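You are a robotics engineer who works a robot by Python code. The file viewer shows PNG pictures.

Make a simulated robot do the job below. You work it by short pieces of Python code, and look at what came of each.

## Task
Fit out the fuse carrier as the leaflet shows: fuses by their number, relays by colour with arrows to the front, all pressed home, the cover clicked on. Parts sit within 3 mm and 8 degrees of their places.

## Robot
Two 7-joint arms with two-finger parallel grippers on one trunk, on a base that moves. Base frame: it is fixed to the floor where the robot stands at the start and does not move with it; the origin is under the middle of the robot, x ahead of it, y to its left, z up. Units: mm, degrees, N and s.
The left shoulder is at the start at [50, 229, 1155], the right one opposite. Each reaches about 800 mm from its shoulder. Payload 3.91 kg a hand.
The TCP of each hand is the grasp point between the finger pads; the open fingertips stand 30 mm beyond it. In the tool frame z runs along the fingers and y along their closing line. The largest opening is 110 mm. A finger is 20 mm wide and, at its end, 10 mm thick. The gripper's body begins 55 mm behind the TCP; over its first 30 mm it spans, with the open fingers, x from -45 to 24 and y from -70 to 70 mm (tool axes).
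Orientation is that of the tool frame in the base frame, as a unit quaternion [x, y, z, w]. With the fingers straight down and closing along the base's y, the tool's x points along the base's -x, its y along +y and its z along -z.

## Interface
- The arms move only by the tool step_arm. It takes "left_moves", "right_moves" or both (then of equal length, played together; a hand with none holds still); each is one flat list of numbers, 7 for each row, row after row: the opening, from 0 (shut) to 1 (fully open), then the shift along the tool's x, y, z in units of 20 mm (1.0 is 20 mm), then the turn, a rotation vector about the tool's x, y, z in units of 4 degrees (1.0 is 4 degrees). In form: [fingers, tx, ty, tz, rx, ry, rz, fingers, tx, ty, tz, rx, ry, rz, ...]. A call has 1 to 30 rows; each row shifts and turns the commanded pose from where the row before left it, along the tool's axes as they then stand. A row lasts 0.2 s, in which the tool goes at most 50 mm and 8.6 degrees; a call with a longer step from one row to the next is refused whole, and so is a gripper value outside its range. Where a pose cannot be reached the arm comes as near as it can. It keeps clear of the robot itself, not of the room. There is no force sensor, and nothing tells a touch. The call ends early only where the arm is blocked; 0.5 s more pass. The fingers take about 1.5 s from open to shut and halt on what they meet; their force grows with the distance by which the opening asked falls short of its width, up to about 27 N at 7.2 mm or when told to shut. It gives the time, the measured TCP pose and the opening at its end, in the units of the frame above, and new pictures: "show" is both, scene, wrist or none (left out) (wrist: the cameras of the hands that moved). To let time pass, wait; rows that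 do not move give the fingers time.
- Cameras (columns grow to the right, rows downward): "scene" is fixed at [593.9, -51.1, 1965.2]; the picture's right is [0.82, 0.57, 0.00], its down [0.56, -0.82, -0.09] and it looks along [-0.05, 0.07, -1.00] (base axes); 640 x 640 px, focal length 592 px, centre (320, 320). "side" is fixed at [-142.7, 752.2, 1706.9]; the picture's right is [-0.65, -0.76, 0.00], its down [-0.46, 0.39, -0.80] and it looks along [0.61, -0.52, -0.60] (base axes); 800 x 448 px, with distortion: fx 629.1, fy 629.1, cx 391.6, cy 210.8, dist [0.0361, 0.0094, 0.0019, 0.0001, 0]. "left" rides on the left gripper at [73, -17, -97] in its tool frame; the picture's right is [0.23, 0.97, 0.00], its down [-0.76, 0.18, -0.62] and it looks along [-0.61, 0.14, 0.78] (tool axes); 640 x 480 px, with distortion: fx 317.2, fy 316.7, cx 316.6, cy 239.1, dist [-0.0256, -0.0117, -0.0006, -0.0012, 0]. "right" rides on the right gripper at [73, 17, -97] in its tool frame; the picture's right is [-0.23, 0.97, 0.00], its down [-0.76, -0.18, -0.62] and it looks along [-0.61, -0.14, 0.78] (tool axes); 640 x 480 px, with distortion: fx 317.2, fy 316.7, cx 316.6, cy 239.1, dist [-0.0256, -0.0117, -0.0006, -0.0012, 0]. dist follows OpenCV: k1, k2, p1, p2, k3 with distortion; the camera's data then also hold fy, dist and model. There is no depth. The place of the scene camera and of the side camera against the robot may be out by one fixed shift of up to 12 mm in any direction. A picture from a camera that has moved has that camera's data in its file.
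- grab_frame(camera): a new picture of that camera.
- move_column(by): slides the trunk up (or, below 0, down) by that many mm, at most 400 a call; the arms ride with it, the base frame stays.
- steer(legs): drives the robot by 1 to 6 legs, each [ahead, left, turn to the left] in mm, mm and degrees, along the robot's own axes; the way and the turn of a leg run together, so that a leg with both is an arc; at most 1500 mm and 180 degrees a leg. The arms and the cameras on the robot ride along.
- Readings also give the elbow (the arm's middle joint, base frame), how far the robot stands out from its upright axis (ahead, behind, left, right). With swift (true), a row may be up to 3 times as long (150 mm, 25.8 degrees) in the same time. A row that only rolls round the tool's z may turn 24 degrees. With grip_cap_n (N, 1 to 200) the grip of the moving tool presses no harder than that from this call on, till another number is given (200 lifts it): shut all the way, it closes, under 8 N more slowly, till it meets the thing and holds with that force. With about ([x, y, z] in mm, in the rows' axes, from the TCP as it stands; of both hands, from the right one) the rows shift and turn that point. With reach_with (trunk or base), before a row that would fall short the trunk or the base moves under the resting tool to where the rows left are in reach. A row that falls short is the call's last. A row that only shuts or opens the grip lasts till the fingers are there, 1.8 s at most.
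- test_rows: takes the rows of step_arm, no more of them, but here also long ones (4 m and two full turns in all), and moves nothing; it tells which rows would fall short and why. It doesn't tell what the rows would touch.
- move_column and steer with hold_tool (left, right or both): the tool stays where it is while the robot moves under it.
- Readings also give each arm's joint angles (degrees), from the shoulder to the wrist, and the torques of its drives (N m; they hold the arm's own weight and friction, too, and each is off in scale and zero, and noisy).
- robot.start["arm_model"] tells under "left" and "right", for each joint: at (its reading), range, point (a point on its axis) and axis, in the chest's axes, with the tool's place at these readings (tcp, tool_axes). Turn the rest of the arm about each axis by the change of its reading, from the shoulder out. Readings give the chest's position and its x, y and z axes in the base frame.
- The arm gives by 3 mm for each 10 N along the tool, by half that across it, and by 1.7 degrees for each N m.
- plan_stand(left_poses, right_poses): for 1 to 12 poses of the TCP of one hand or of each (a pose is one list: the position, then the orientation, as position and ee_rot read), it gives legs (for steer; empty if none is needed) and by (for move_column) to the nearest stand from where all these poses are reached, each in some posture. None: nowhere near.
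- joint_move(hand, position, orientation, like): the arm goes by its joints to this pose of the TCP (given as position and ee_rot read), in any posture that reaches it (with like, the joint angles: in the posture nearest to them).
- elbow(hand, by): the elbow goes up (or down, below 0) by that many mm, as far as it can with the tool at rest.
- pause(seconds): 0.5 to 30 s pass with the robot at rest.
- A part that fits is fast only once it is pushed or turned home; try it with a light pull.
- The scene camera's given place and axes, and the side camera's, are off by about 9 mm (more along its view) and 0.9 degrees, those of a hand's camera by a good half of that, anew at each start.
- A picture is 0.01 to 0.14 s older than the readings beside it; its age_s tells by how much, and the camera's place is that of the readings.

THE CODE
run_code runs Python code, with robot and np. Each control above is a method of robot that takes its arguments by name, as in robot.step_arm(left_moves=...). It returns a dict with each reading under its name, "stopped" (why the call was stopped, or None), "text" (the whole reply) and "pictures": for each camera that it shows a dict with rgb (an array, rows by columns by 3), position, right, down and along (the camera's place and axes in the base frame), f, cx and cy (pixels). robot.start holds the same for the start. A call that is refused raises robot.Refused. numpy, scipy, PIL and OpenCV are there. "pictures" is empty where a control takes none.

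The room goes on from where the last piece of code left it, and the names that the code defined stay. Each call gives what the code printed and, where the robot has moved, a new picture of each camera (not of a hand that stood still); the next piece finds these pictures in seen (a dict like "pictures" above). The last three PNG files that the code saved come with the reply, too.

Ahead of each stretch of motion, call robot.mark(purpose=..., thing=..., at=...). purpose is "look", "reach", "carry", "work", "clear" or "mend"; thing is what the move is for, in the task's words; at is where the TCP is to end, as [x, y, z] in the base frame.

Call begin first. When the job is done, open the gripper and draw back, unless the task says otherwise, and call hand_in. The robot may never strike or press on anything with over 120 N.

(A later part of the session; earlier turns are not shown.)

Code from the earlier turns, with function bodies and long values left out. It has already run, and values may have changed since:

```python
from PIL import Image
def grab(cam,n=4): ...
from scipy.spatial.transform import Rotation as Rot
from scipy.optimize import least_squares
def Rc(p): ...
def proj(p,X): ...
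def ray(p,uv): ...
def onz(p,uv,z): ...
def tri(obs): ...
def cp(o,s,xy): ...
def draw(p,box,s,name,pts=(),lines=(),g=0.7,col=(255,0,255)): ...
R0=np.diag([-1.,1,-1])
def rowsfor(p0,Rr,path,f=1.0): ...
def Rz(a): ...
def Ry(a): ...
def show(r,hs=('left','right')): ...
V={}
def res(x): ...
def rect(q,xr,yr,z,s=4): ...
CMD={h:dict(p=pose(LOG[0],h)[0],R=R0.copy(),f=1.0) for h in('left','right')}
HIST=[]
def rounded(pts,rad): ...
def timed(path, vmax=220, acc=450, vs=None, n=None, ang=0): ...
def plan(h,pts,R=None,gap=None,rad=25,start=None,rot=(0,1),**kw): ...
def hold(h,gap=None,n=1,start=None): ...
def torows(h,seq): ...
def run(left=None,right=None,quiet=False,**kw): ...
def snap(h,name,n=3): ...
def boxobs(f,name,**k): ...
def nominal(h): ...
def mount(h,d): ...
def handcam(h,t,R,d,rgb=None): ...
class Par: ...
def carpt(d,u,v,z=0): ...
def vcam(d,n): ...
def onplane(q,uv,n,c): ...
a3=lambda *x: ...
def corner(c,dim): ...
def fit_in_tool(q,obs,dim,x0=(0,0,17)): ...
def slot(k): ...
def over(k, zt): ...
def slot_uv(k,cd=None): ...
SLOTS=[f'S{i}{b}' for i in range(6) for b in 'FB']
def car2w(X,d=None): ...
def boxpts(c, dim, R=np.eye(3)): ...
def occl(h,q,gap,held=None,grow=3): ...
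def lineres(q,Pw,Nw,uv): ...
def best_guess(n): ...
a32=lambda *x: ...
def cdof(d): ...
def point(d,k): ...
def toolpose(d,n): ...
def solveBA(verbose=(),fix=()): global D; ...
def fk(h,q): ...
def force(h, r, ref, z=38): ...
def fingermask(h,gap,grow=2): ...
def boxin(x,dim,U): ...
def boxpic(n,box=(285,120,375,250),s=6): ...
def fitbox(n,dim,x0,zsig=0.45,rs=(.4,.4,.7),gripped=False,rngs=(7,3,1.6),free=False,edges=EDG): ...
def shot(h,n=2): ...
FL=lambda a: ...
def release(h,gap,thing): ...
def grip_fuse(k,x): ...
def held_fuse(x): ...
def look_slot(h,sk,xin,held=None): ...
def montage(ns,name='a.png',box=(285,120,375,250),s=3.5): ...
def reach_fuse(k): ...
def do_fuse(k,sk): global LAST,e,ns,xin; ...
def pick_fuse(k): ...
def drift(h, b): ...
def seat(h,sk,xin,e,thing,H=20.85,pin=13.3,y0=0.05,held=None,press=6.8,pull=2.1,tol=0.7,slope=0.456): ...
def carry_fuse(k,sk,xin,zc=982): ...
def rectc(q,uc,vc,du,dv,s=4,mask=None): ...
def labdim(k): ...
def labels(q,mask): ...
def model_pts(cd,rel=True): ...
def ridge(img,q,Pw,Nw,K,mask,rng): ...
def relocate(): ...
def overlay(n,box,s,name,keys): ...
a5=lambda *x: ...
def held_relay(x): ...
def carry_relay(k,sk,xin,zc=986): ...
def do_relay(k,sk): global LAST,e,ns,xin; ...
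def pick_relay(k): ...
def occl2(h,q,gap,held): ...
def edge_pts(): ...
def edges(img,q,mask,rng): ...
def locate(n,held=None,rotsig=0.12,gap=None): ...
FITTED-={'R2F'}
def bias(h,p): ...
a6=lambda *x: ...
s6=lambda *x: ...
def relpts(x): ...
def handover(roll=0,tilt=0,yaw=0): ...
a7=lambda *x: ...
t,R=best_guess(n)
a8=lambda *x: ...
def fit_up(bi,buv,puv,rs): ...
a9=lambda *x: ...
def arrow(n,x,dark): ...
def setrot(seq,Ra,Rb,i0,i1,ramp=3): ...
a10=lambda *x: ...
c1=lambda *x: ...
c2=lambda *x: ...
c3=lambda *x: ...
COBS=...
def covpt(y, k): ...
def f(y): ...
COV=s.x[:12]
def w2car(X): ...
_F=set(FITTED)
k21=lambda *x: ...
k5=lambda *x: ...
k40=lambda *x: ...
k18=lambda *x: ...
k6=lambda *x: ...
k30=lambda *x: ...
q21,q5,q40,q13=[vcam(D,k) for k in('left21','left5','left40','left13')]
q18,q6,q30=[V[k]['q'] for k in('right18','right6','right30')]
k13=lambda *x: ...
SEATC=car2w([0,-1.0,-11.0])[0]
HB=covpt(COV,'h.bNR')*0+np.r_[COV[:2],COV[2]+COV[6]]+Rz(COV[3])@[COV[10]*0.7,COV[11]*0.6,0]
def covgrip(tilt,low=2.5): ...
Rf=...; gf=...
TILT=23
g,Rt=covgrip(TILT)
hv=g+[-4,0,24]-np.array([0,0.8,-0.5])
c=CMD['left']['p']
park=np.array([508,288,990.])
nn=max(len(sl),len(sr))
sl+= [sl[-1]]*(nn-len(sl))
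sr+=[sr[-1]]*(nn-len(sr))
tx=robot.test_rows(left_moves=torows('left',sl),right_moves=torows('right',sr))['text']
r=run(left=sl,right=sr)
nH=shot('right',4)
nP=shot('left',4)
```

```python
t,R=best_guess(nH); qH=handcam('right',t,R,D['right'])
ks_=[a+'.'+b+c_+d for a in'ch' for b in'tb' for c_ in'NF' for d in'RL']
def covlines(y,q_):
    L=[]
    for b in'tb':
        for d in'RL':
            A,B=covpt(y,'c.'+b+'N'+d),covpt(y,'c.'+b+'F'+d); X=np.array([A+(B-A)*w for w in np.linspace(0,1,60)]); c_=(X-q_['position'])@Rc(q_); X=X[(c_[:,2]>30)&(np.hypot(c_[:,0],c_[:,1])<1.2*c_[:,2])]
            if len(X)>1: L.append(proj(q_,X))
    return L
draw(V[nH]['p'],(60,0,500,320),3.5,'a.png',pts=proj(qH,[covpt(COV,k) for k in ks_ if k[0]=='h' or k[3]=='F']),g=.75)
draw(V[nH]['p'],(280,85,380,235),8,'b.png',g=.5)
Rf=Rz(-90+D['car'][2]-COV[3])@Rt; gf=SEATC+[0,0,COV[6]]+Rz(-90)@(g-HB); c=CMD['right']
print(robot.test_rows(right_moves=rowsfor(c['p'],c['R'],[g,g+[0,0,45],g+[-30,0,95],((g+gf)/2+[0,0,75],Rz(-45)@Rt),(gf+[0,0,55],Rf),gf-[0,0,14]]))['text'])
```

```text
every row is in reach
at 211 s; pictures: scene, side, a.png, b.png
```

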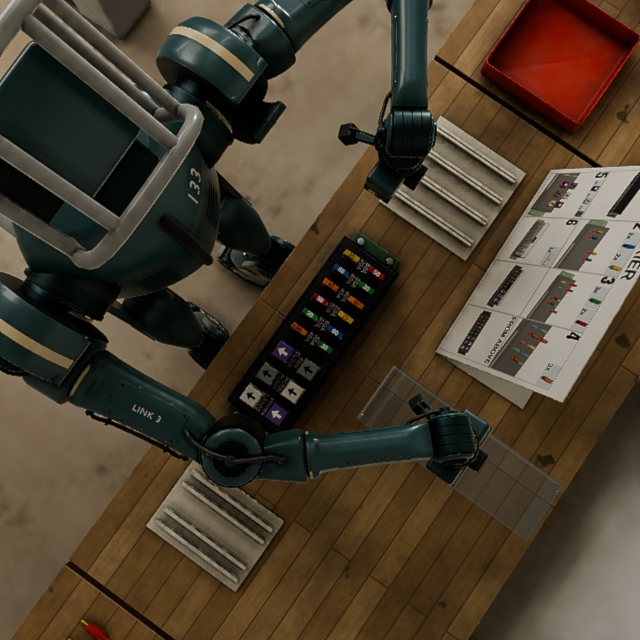

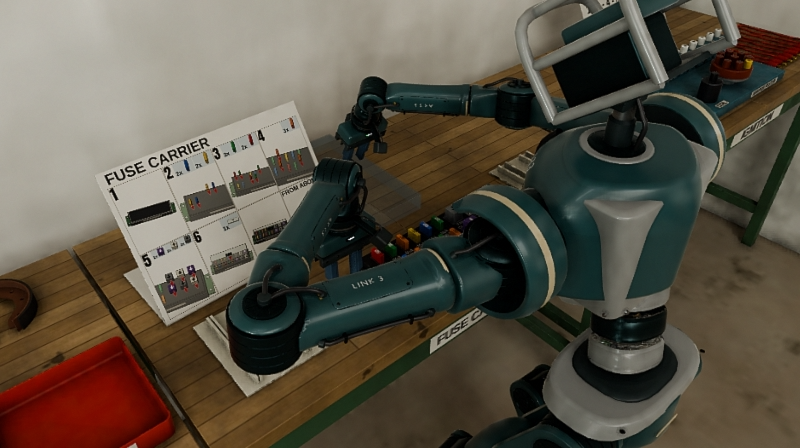

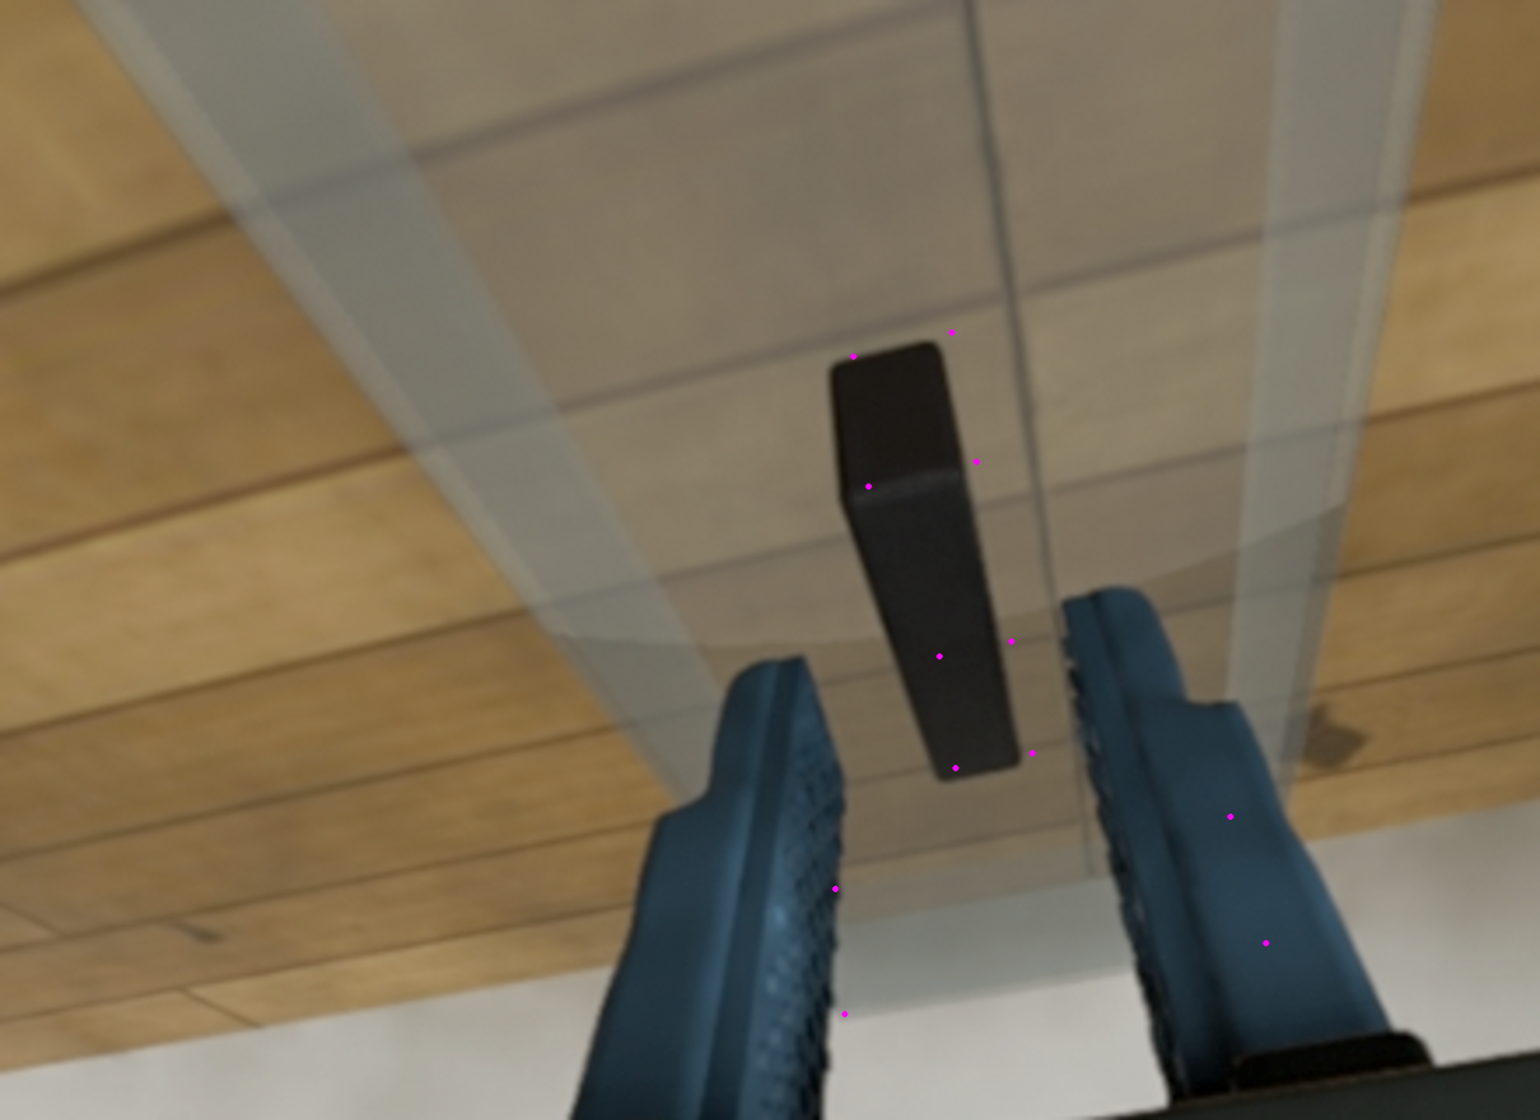

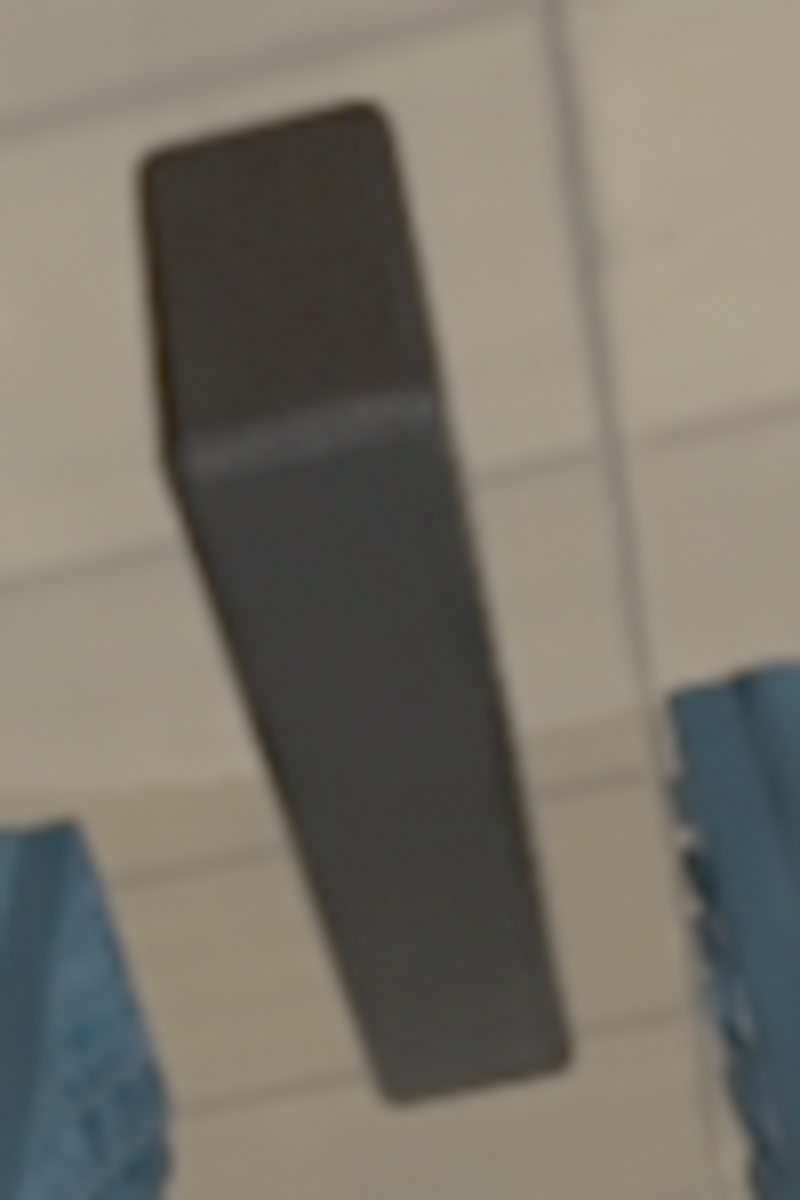

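```python
h8=lambda *x:cp((280,85),8,x); h35=lambda *x:cp((60,0),3.5,x)
COBS[0][1].pop('c.tNR',None)
COBS=COBS[:4]+[(qH,{'h.bNR':h8(133,155),'h.bNL':h8(385,93),'h.tNR':h8(160,465),'h.tNL':h8(444,398),'h.tFR':h8(385,1110),'h.tFL':h8(578,1070)})]
CL=[('c.tNR','c.tFR',[h35(75,0),h35(400,440),h35(690,810)]),('c.tNL','c.tFL',[h35(1442,0),h35(1365,420),h35(1290,800)]),('c.tFR','c.tFL',[h35(845,1018),h35(1130,972)])]
def rayline(q_,uv,A,B):
    v_=ray(q_,uv); n_=np.cross(A-q_['position'],B-q_['position']); n_/=np.linalg.norm(n_); return v_@n_*317
def f(y):
    r=[]
    for i,(q_,o) in enumerate(COBS): r+=list(((proj(q_,[covpt(y,k)+y[12+3*i:15+3*i] for k in o])-np.array(list(o.values())))/0.5).ravel())
    for A,B,uv in CL: r+=list(rayline(qH,uv,covpt(y,A)+y[24:27],covpt(y,B)+y[24:27])/0.4)
    return np.r_[r,y[12:]/np.repeat([.8,.5,.5,1.5,.9],3),y[10:12]/1.0]
s=least_squares(f,np.r_[COV,np.zeros(15)],loss='soft_l1'); COV=s.x[:12]; print(s.x,np.sqrt(np.diag(np.linalg.inv(s.jac.T@s.jac)))[:12],np.round(s.fun,1),sep='\n')
HB=np.r_[COV[:2],COV[2]+COV[6]]+s.x[24:27]+Rz(COV[3])@[COV[10]*0.5,COV[11],0]   # in the frame of this view's readings
print('handle foot',HB,'hand yaw vs cover',np.degrees(Rot.from_matrix(R@(Rz(COV[3])@Ry(-TILT)@R0).T).as_rotvec()))
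print('bottom band',(onz(qH,[h35(320,0),h35(555,410),h35(715,685),h35(1278,0),h35(1248,450),h35(1228,690)],COV[2]+s.x[26])-COV[:3]-s.x[24:27])@Rz(COV[3]))
```

```text
[878.45 -13.37 838.91  -1.01 361.06 117.68  40.41  58.79  13.02  22.31   1.62  -0.1    0.1    0.3    0.24   0.05  -0.24   0.06  -0.11   0.34  -0.42  -0.69
   0.55  -0.16   0.28  -1.41   0.9 ]
[0.7  0.49 0.96 0.08 0.99 0.43 0.7  0.43 0.21 0.25 0.49 0.15]
[ 0.9  0.2 -0.4  1.5  1.  -0.  -1.8 -1.3  0.2 -1.8  1.3  0.3  0.2  1.7 -2.1  0.1 -3.  -0.2  0.6 -0.2  2.  -0.7  0.1  1.  -1.5 -1.9  1.1 -1.9 -1.8  0.6  0.5
  0.8 -0.3  0.5  0.3 -0.7 -0.9 -0.1 -0.   1.  -2.5  1.6  0.2 -0.3 -0.1  0.1  0.7 -1.9  1.1 -0.  -0.   0.4 -0.6 -0.5  0.2  0.7  0.8 -0.2 -0.   0.2  1.6 -0.6
 -1.1  0.7 -0.2 -1.  -0.1 -0.2 -0.4  0.7 -5.  -0.   0.1  0.2 -0.5  0.5  0.1  0.4  0.3  0.1 -0.5  0.1 -0.2  0.7 -0.8 -0.5  0.4 -0.1  0.3 -1.6  1.   1.6 -0.1]
handle foot [879.54 -14.89 880.23] hand yaw vs cover [ 0.09 -0.12  0.49]
bottom band [[-62.9  -56.21  -0.  ]
 [ -1.9  -56.67  -0.  ]
 [ 73.85 -56.93  -0.  ]
 [-34.5   55.8   -0.  ]
 [ 39.76  56.32  -0.  ]
 [114.27  56.41  -0.  ]]
at 211 s; pictures: none, as the robot has not moved
```

```python
g,_=covgrip(TILT,low=3.0); gc=g+(CMD['right']['p']-t); Rn=Rz(-0.4)@CMD['right']['R']; print(g,gc)
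r=run(right=plan('right',[gc+[-1,0,14],gc],R=Rn,rad=7,vmax=50,rot=(0,0.6)))
nG0=shot('right',3)
r=run(right=hold('right',gap=0)); nG=shot('right',4); print(r['right_finger_gap'])
Image.fromarray(np.hstack([draw(V[k]['p'],(270,120,390,300),6,None,g=.6) for k in(nG0,nG)])).save('a.png')
draw(V[nG]['p'],(0,0,520,330),3,'b.png',g=.8)
```

```text
[870.79 -14.76 914.75] [871.04 -12.82 914.44]
t=211.6 n=3 right cmd [871.04 -12.82 914.44] err [1.26 0.12 1.16] rot [ 0.09 -0.18  0.18] gap 30.0 T [16.72, 1.2, 4.18, 1.3, -0.42, -0.63, 0.07] 
t=212.4 n=1 right cmd [871.04 -12.82 914.44] err [ 1.26 -0.38  0.96] rot [ 0.09 -0.18  0.18] gap 13.5 T [17.32, 0.19, 4.46, 1.45, -0.19, -0.65, 0.04] 
13.5
at 212 s; pictures: scene, right, side, a.png, b.png
```

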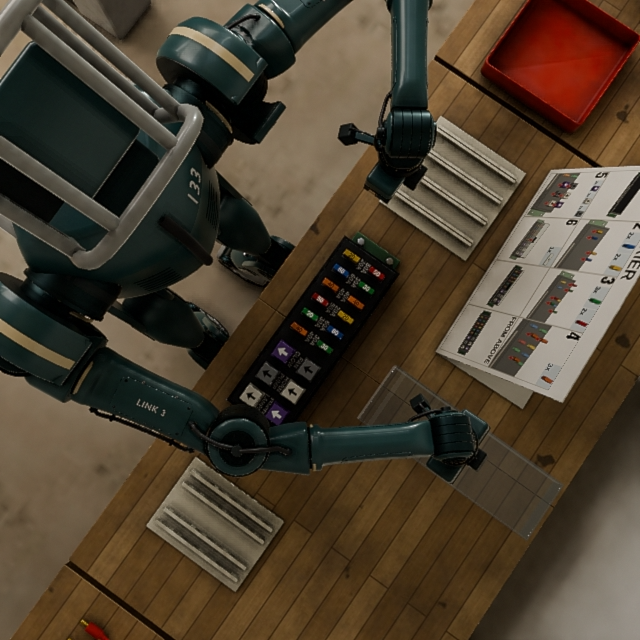

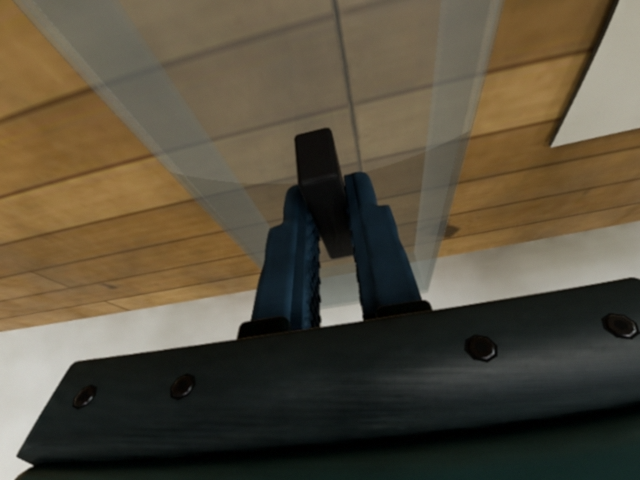

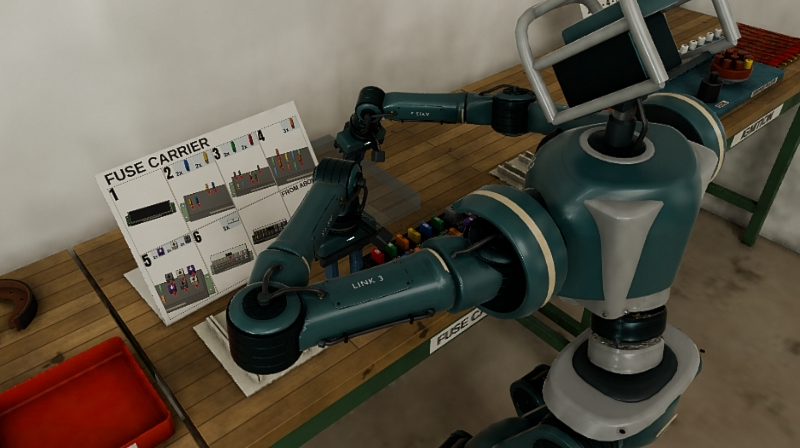

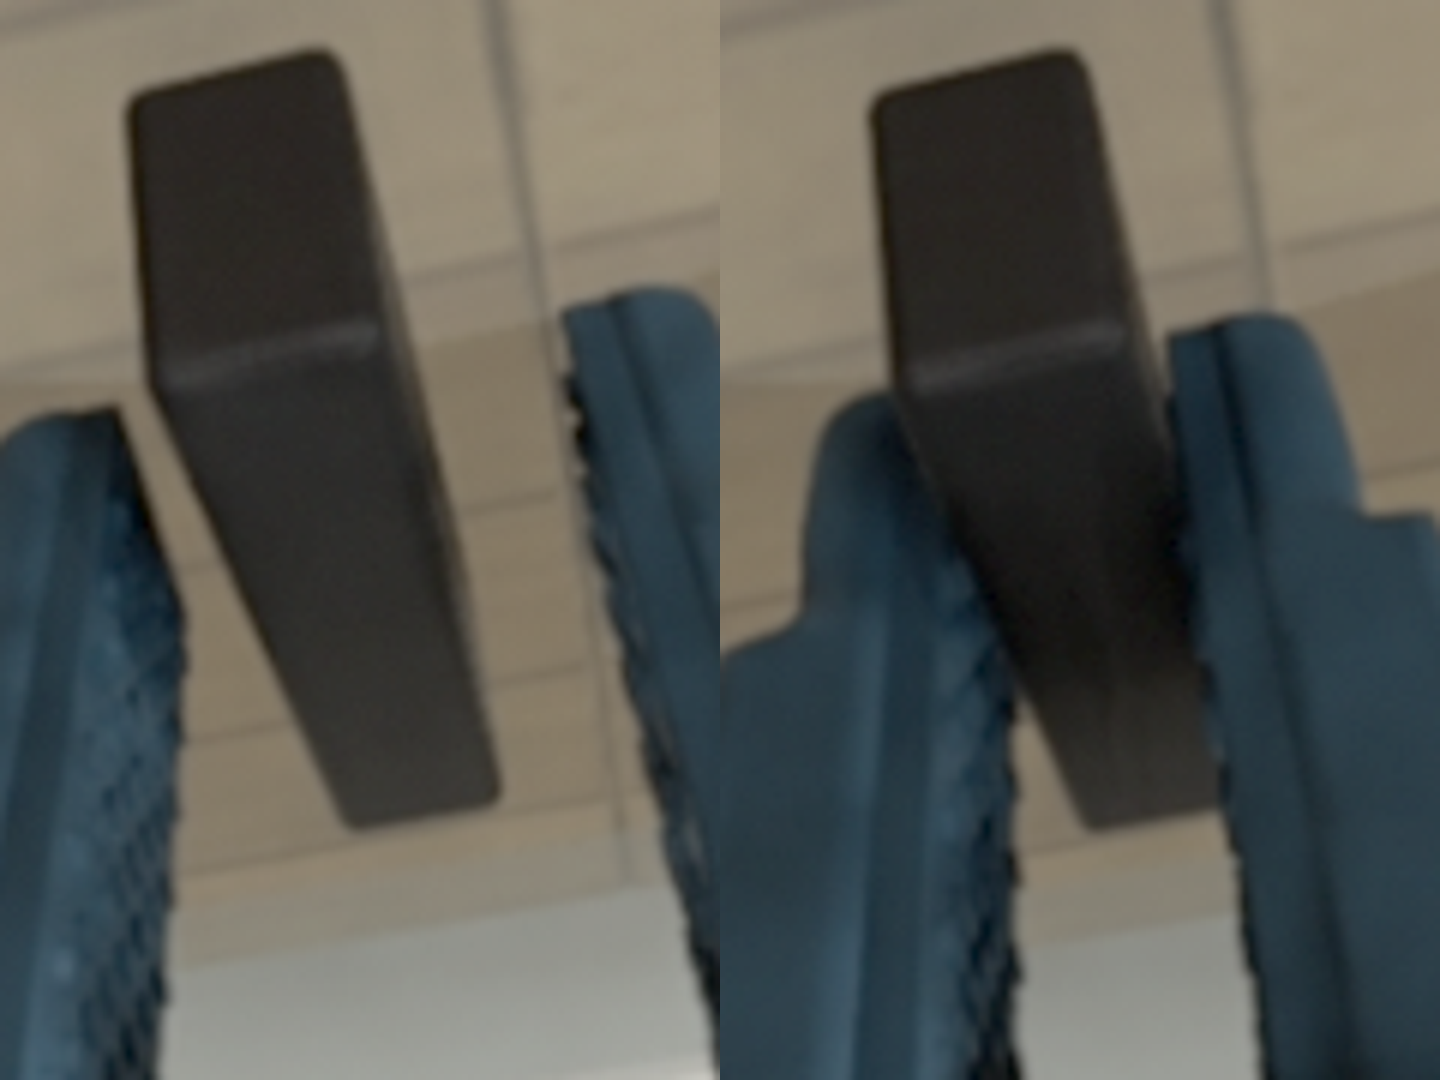

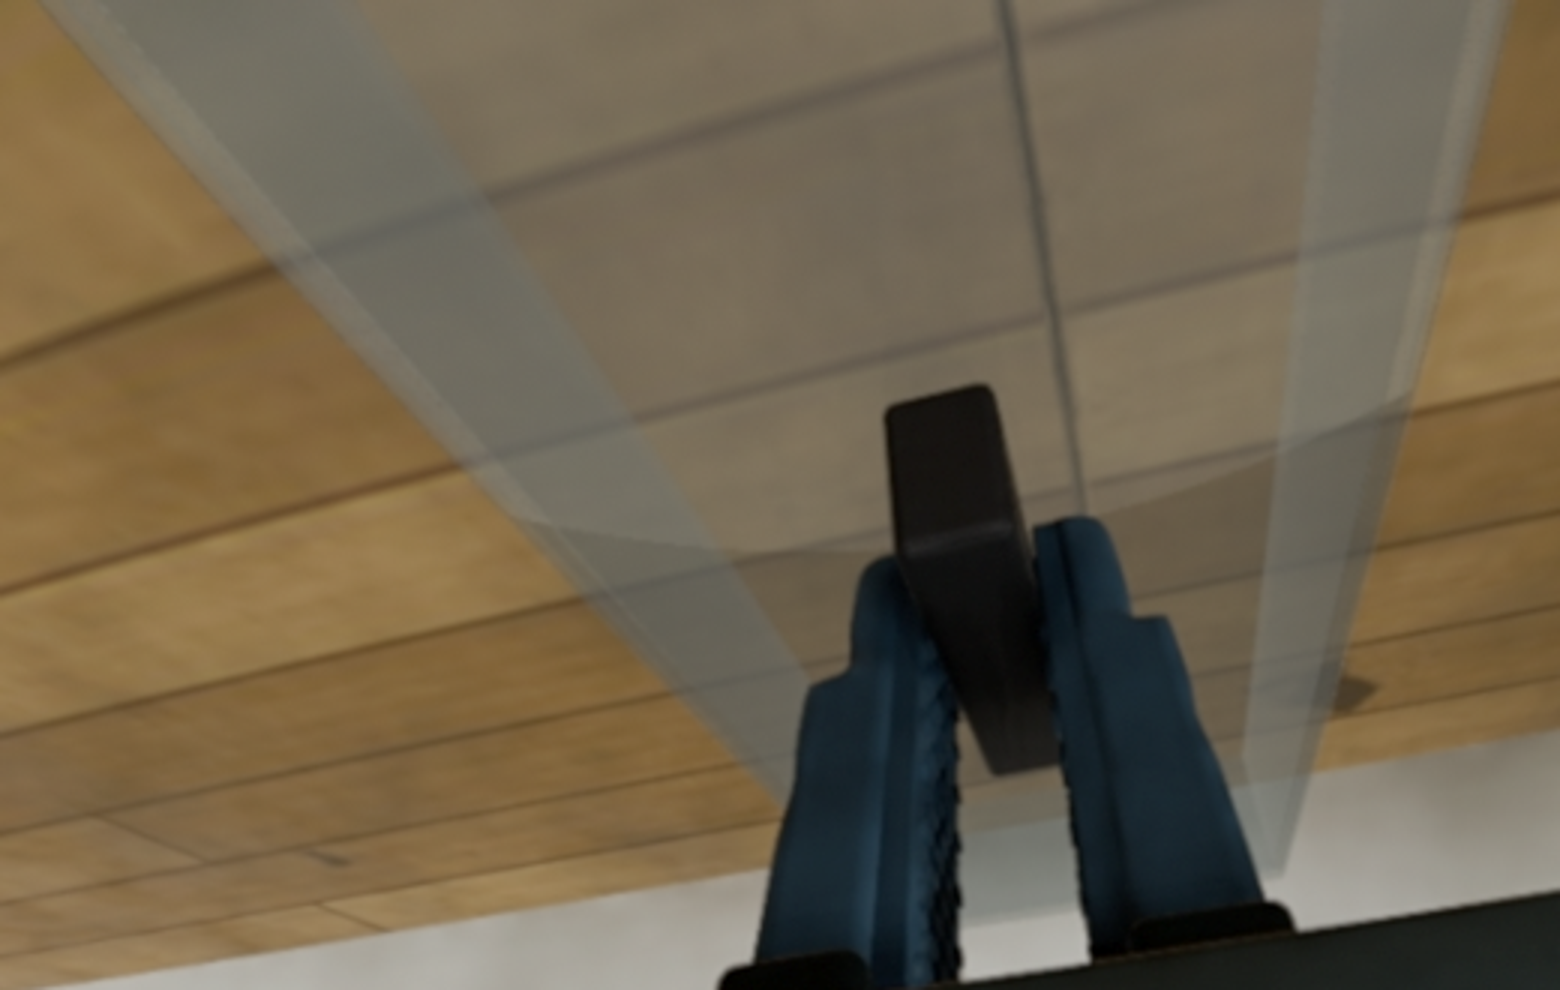

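```python
import inspect
print(nG,nG0, V[nG].keys())
draw(V[nG]['p'],(0,0,640,480),2,'a.png',g=0.8)
ps=grab('scene',3); pd=grab('side',3)
draw(ps,(150,100,560,480),2.5,'b.png',g=0.8)
draw(pd,(0,0,800,448),1.6,'c.png',g=0.8)
print(HIST[-1]['r'].keys())
```

```text
right50 right49 dict_keys(['cam', 'p', 'obs', 'cmd', 'r'])
dict_keys(['stopped', 'text', 'clock', 'left_position', 'left_ee_rot', 'left_finger_gap', 'left_joint angles', 'left_joint torques', 'left_elbow', 'right_position', 'right_ee_rot', 'right_finger_gap', 'right_joint angles', 'right_joint torques', 'right_elbow', "right joints allow a turn about the tool's z of", 'trunk travel left (down, up)', 'robot x, y, heading', 'stands out', 'chest position', 'chest axes'])
at 212 s; pictures: a.png, b.png, c.png
```

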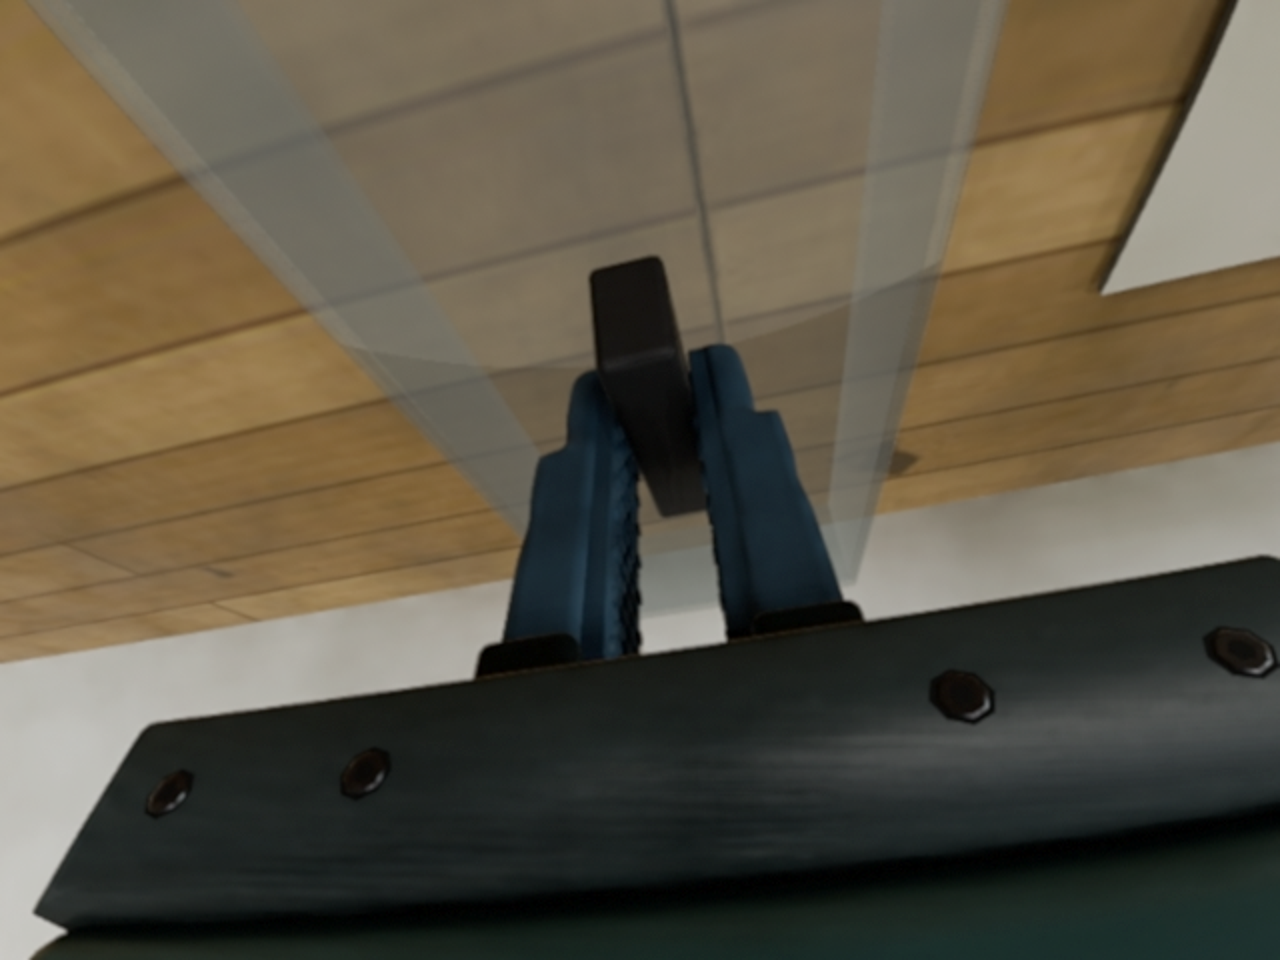

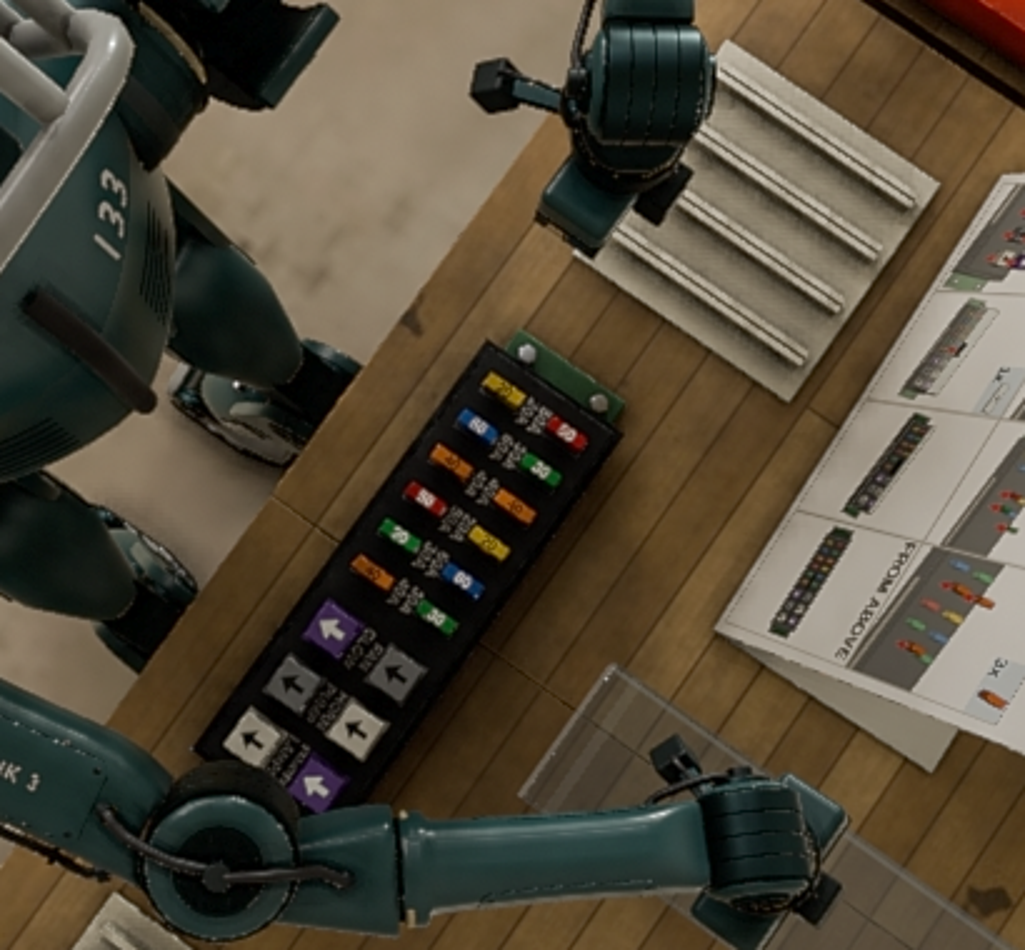

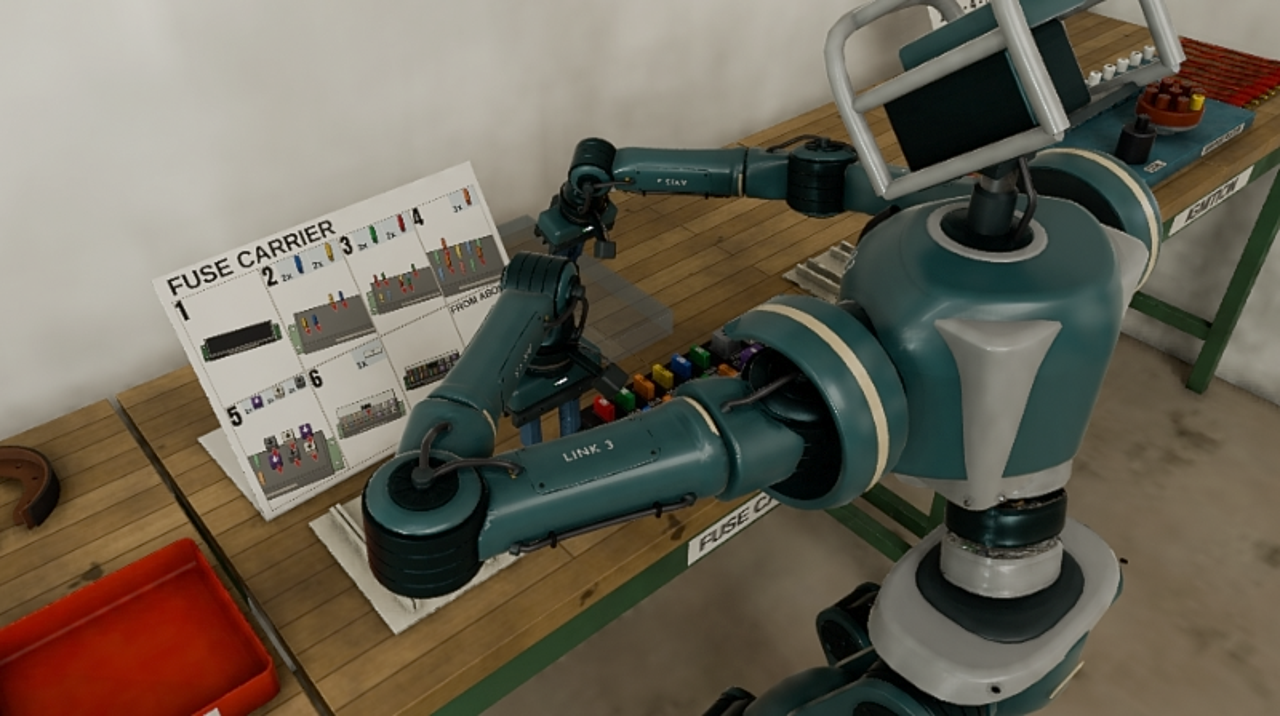

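```python
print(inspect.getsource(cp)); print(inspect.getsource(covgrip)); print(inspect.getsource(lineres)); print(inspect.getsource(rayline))
tG,RG=best_guess(nG)
print(tG, np.degrees(Rot.from_matrix(RG@CMD['right']['R'].T).as_rotvec()))
qG=handcam('right',tG,RG,D['right'],V[nG]['p']['rgb'])
hp={'h.bNR':cp((270,120),6,(866-720,98)),'h.bNL':cp((270,120),6,(1083-720,42)),'h.tNR':cp((270,120),6,(892-720,388)),'h.tFR':cp((270,120),6,(1087-720,833)),'c.tFL':cp((0,0),3,(1283,876))}
eR=[cp((0,0),3,a) for a in[(38,0),(515,520),(785,815)]]; eL=[cp((0,0),3,a) for a in[(1512,0),(1410,420),(1283,876)]]
iR=[cp((0,0),3,a) for a in[(350,0),(635,420),(805,675)]]; iL=[cp((0,0),3,a) for a in[(1322,0),(1282,440),(1243,765)]]
def lr(q,A,B,uvs):
    out=[]
    for uv in uvs:
        d=onz(q,uv,0)-q['position']; d/=np.linalg.norm(d); n=np.cross(A-q['position'],B-q['position']); n/=np.linalg.norm(n); out.append(317*n@d)
    return np.array(out)
def resG(y):
    c=y[:12]; wi=y[12]
    r=[(proj(qG,covpt(c,k)[None])[0]-uv)/0.7 for k,uv in hp.items()]
    r+=[lr(qG,covpt(c,'c.tNR'),covpt(c,'c.tFR'),eR)/0.7,lr(qG,covpt(c,'c.tNL'),covpt(c,'c.tFL'),eL)/0.7]
    ci=c.copy(); ci[5]=wi
    r+=[lr(qG,covpt(ci,'c.bNR'),covpt(ci,'c.bFR'),iR)/0.7,lr(qG,covpt(ci,'c.bNL'),covpt(ci,'c.bFL'),iL)/0.7]
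    r+=[[(c[2]-838.9)/0.7,(c[4]-361.5)/1.5,(c[5]-117.7)/1.,(c[6]-40.4)/1,(c[7]-59)/2,(c[8]-13.5)/1,(c[9]-22.3)/1,c[10]/1,c[11]/0.3]]
    return np.concatenate(r)
s=least_squares(resG,np.r_[COV,112.8]); print(s.x, np.round(s.fun,1))
CG=s.x[:12]
draw(qG,(0,0,640,400),2.4,'a.png',pts=[proj(qG,covpt(CG,k)[None])[0] for k in list(hp)+['h.tNL','h.tFL','c.bFL','c.bFR','c.tFR']],lines=covlines(CG,qG))
```

```text
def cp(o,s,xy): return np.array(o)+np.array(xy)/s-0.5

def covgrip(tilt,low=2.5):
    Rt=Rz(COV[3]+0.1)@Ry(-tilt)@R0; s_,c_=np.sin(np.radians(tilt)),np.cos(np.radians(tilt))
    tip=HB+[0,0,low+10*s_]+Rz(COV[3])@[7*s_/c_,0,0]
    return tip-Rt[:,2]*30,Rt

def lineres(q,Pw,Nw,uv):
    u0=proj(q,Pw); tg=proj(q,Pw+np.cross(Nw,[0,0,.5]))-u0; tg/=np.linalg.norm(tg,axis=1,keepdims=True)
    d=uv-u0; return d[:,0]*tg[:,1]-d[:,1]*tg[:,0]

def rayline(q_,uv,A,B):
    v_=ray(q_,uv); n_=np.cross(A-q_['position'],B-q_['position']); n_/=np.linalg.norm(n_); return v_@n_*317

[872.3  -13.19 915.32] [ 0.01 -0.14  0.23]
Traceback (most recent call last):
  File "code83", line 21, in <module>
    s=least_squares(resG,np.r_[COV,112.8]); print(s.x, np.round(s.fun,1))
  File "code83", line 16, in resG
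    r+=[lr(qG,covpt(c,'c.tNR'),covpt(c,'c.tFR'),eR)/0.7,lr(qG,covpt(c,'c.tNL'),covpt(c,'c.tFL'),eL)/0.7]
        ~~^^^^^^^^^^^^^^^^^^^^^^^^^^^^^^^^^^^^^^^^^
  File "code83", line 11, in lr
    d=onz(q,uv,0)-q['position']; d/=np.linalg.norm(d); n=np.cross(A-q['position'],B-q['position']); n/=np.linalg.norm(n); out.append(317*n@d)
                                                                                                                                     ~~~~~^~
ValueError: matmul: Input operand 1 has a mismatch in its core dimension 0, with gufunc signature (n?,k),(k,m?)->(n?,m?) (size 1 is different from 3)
at 212 s; pictures: none, as the robot has not moved
```

```python
def lr(q,A,B,uvs): return np.array([np.ravel(rayline(q,uv,A,B))[0] for uv in uvs])
s=least_squares(resG,np.r_[COV,112.8]); print(s.x, np.round(s.fun,1))
CG=s.x[:12]
draw(qG,(0,0,640,400),2.4,'a.png',pts=[proj(qG,covpt(CG,k)[None])[0] for k in list(hp)+['h.tNL','h.tFL','c.bFL','c.bFR','c.tFR']],lines=covlines(CG,qG))
```

```text
[881.7  -13.4  839.26  -0.87 361.37 118.38  40.96  59.31  13.42  22.8    0.12  -0.05 113.5 ] [ 0.4 -0.6  0.2  0.5  0.1 -0.3 -0.9  0.3  0.3  0.3 -0.3 -1.   1.6  0.  -1.1  0.3  0.4 -0.4  0.7  1.3 -0.9 -0.4  0.5 -0.1  0.7  0.6  0.2 -0.1  0.5  0.1 -0.2]
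at 212 s; pictures: a.png
```

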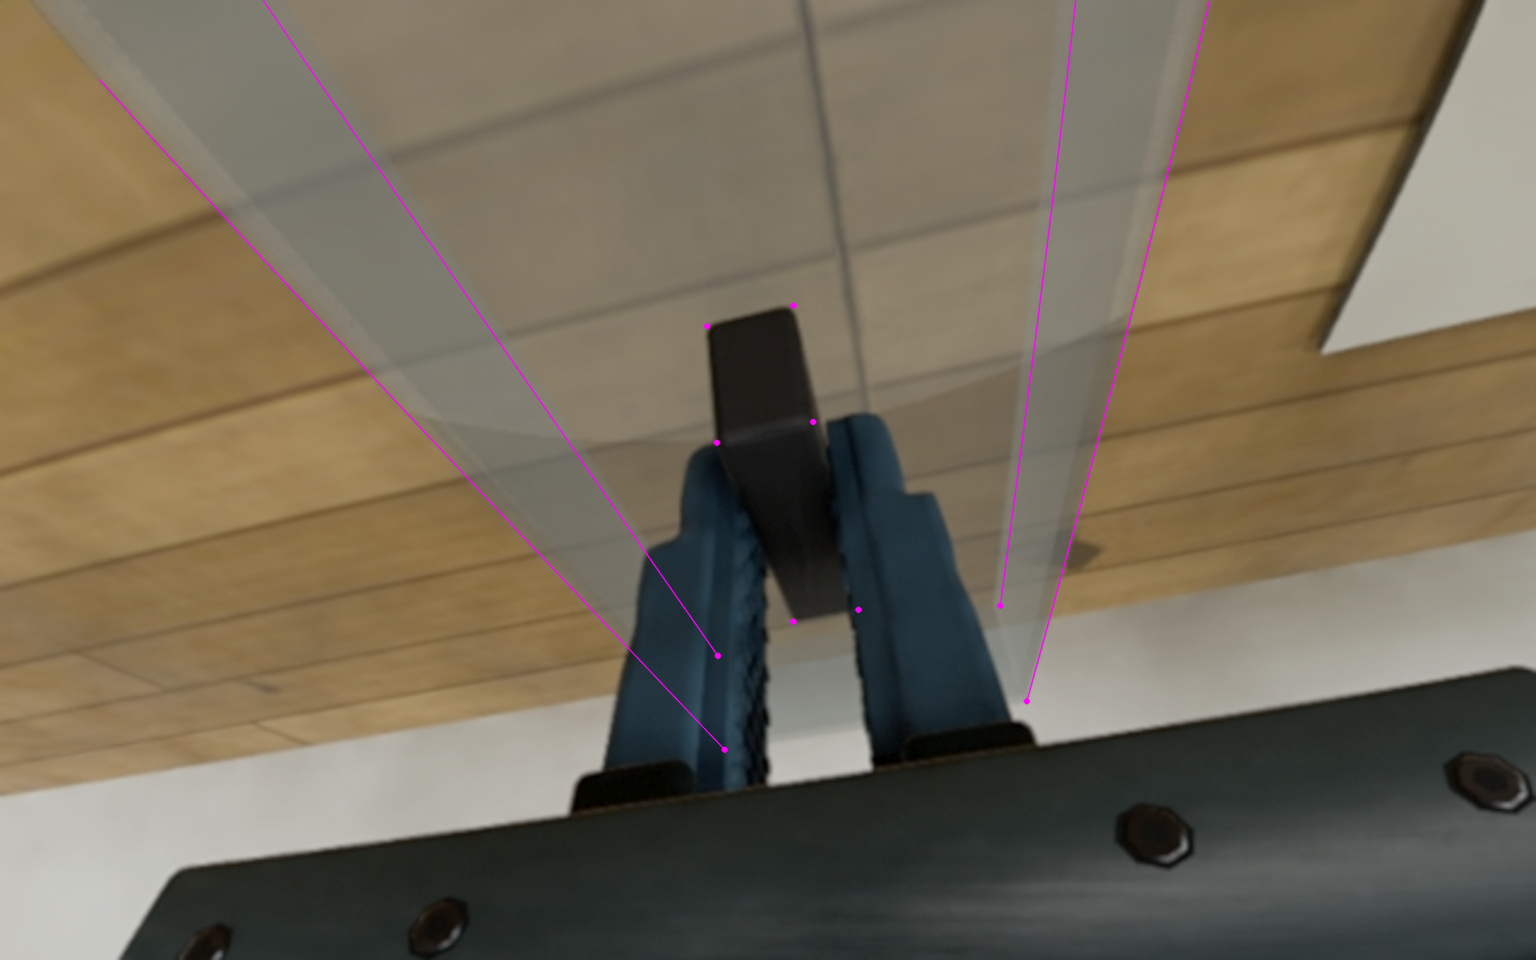

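```python
pcT=RG.T@(CG[:3]-tG); RcT=RG.T@Rz(CG[3])     # cover in the tool
print(pcT)
Rcar=Rz(-90+D['car'][2]); Rf=Rcar@RcT.T; gf=SEATC-Rf@pcT
print('gf',gf,np.degrees(Rot.from_matrix(Rf@(Rz(-90)@CMD['right']['R']).T).as_rotvec()))
p0=CMD['right']['p']
hover=gf+[0,-0.5,21]
seq=plan('right',[p0+[0,0,45],p0+[-40,0,102],np.r_[gf[:2],gf[2]+60],hover],R=Rf,rad=35,vmax=170,acc=300,vs=((6,35),(12,40)))
print(len(seq))
print(setrot(seq,CMD['right']['R'],Rf,6,len(seq)-4,3))
cor=np.array([[sx*181,sy*59.5,0] for sx in(1,-1) for sy in(1,-1)])
for s_ in seq:
    C=s_['p']+(s_['R']@(pcT+cor@RcT.T).T).T
    print(s_['p'], 'zb %.0f'%C[:,2].min(),'xmin %.0f'%C[:,0].min(),'corners y>90:',[tuple(np.round(c[:2]).astype(int)) for c in C if c[1]>90])
print(robot.test_rows(right_moves=torows('right',seq))['text'])
```

```text
[21.25 -0.07 73.63]
gf [546.53  17.92 958.28] [-0.14 -0.01  0.38]
17
17.924085742691982
[871.04 -12.82 920.06] zb 844 xmin 698 corners y>90: []
[870.81 -12.82 931.63] zb 855 xmin 698 corners y>90: []
[867.21 -12.82 953.75] zb 877 xmin 694 corners y>90: []
[854.63 -12.82 982.49] zb 906 xmin 682 corners y>90: []
[ 832.81  -12.23 1006.12] zb 930 xmin 660 corners y>90: []
[ 802.52   -9.72 1016.36] zb 940 xmin 630 corners y>90: []
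[ 770.28   -6.26 1016.83] zb 940 xmin 592 corners y>90: []
[ 738.04   -2.77 1017.04] zb 941 xmin 556 corners y>90: [(np.int64(595), np.int64(109))]
[ 705.8     0.71 1017.25] zb 941 xmin 533 corners y>90: [(np.int64(604), np.int64(151))]
[ 673.56    4.19 1017.46] zb 941 xmin 526 corners y>90: [(np.int64(623), np.int64(179)), (np.int64(526), np.int64(110))]
[ 641.31    7.68 1017.67] zb 942 xmin 534 corners y>90: [(np.int64(647), np.int64(189)), (np.int64(534), np.int64(154))]
[ 609.07   11.16 1017.87] zb 942 xmin 534 corners y>90: [(np.int64(653), np.int64(187)), (np.int64(534), np.int64(177))]
[ 576.84   14.64 1017.93] zb 942 xmin 515 corners y>90: [(np.int64(638), np.int64(185)), (np.int64(519), np.int64(187))]
[ 553.47   17.03 1007.44] zb 931 xmin 492 corners y>90: [(np.int64(615), np.int64(188)), (np.int64(496), np.int64(189))]
[547.4   17.5  993.27] zb 917 xmin 485 corners y>90: [(np.int64(609), np.int64(188)), (np.int64(490), np.int64(190))]
[546.6   17.49 985.39] zb 909 xmin 485 corners y>90: [(np.int64(608), np.int64(188)), (np.int64(489), np.int64(190))]
[546.53  17.42 979.28] zb 903 xmin 485 corners y>90: [(np.int64(608), np.int64(188)), (np.int64(489), np.int64(190))]
every row is in reach
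at 212 s; pictures: scene, side
```

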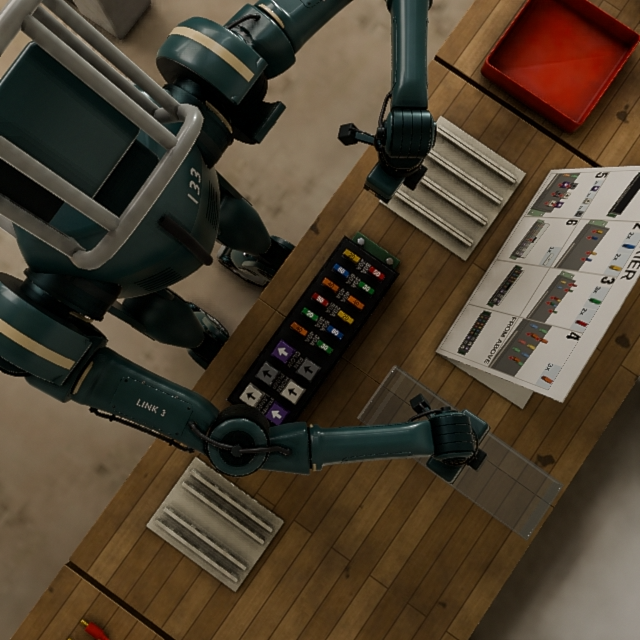

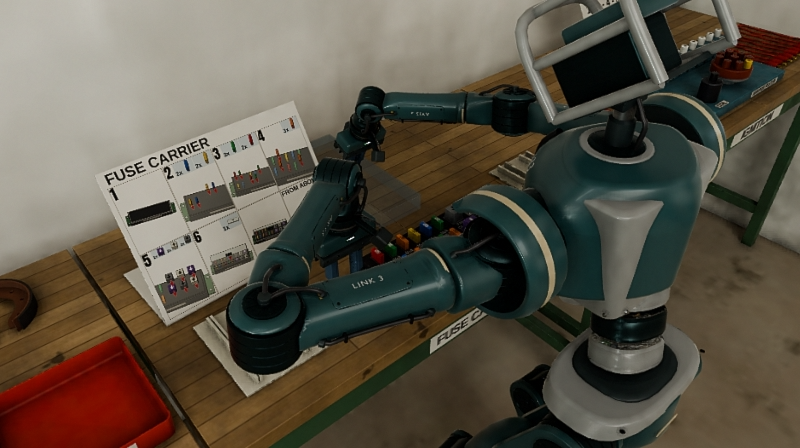

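```python
seq=plan('right',[p0+[0,0,45],p0+[-40,0,102],np.r_[gf[:2],gf[2]+64],hover],R=Rf,rad=30,vmax=110,acc=260,vs=((6,35),(12,40)),n=30)
print(setrot(seq,CMD['right']['R'],Rf,7,25,3))
for s_ in seq:
    C=s_['p']+(s_['R']@(pcT+cor@RcT.T).T).T
    E=np.array([C[a]+(C[b]-C[a])*w for a,b in[(0,1),(1,3),(3,2),(2,0)] for w in np.linspace(0,1,40)])
    dl=np.min(np.hypot(np.maximum(737-E[:,0],0),np.maximum(117-E[:,1],0)))
    print(s_['p'], 'zb %.0f'%C[:,2].min(),'xmin %.0f ymax %.0f'%(C[:,0].min(),C[:,1].max()),'leaflet %.0f'%dl,'left to turn %.0f'%np.degrees(Rot.from_matrix(s_['R']@Rf.T).magnitude()))
print(robot.test_rows(right_moves=torows('right',seq))['text'])
```

```text
5.601276794591244
[871.04 -12.82 918.42] zb 842 xmin 698 ymax 50 leaflet 68 left to turn 90
[871.04 -12.82 924.69] zb 848 xmin 698 ymax 50 leaflet 68 left to turn 90
[870.8  -12.82 936.21] zb 860 xmin 698 ymax 50 leaflet 68 left to turn 90
[868.42 -12.82 951.97] zb 875 xmin 696 ymax 50 leaflet 68 left to turn 90
[863.22 -12.82 967.39] zb 891 xmin 690 ymax 50 leaflet 68 left to turn 90
[855.39 -12.82 981.65] zb 905 xmin 682 ymax 50 leaflet 68 left to turn 90
[846.   -12.81 994.95] zb 918 xmin 673 ymax 50 leaflet 68 left to turn 90
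[ 834.4   -12.41 1006.31] zb 930 xmin 660 ymax 56 leaflet 65 left to turn 88
[ 820.07  -11.42 1013.85] zb 937 xmin 643 ymax 68 leaflet 58 left to turn 84
[ 804.19   -9.91 1016.91] zb 940 xmin 624 ymax 85 leaflet 50 left to turn 78
[ 788.     -8.17 1017.32] zb 941 xmin 606 ymax 101 leaflet 44 left to turn 73
[ 771.81   -6.42 1017.66] zb 941 xmin 591 ymax 117 leaflet 40 left to turn 67
[ 755.62   -4.67 1017.99] zb 942 xmin 577 ymax 131 leaflet 38 left to turn 62
[ 739.43   -2.92 1018.32] zb 942 xmin 564 ymax 144 leaflet 38 left to turn 56
[ 723.24   -1.17 1018.65] zb 942 xmin 554 ymax 155 leaflet 40 left to turn 50
[ 707.04    0.57 1018.99] zb 943 xmin 545 ymax 165 leaflet 43 left to turn 45
[ 690.85    2.32 1019.32] zb 943 xmin 537 ymax 174 leaflet 48 left to turn 39
[ 674.66    4.07 1019.65] zb 943 xmin 531 ymax 180 leaflet 54 left to turn 34
[ 658.47    5.82 1019.98] zb 944 xmin 527 ymax 186 leaflet 61 left to turn 28
[ 642.28    7.57 1020.31] zb 944 xmin 523 ymax 189 leaflet 69 left to turn 22
[ 626.08    9.32 1020.65] zb 944 xmin 521 ymax 191 leaflet 77 left to turn 17
[ 609.89   11.07 1020.98] zb 945 xmin 520 ymax 191 leaflet 85 left to turn 11
[ 593.7    12.82 1021.31] zb 945 xmin 520 ymax 189 leaflet 92 left to turn 6
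[ 577.51   14.57 1021.64] zb 946 xmin 515 ymax 187 leaflet 102 left to turn 2
[ 561.58   16.26 1019.41] zb 943 xmin 500 ymax 189 leaflet 114 left to turn 0
[ 549.83   17.41 1008.84] zb 933 xmin 488 ymax 190 leaflet 126 left to turn 0
[546.72  17.6  996.64] zb 921 xmin 485 ymax 190 leaflet 129 left to turn 0
[546.53  17.53 989.39] zb 913 xmin 485 ymax 190 leaflet 129 left to turn 0
[546.53  17.47 983.47] zb 907 xmin 485 ymax 190 leaflet 129 left to turn 0
[546.53  17.42 979.28] zb 903 xmin 485 ymax 190 leaflet 129 left to turn 0
every row is in reach
at 212 s; pictures: scene, side
```

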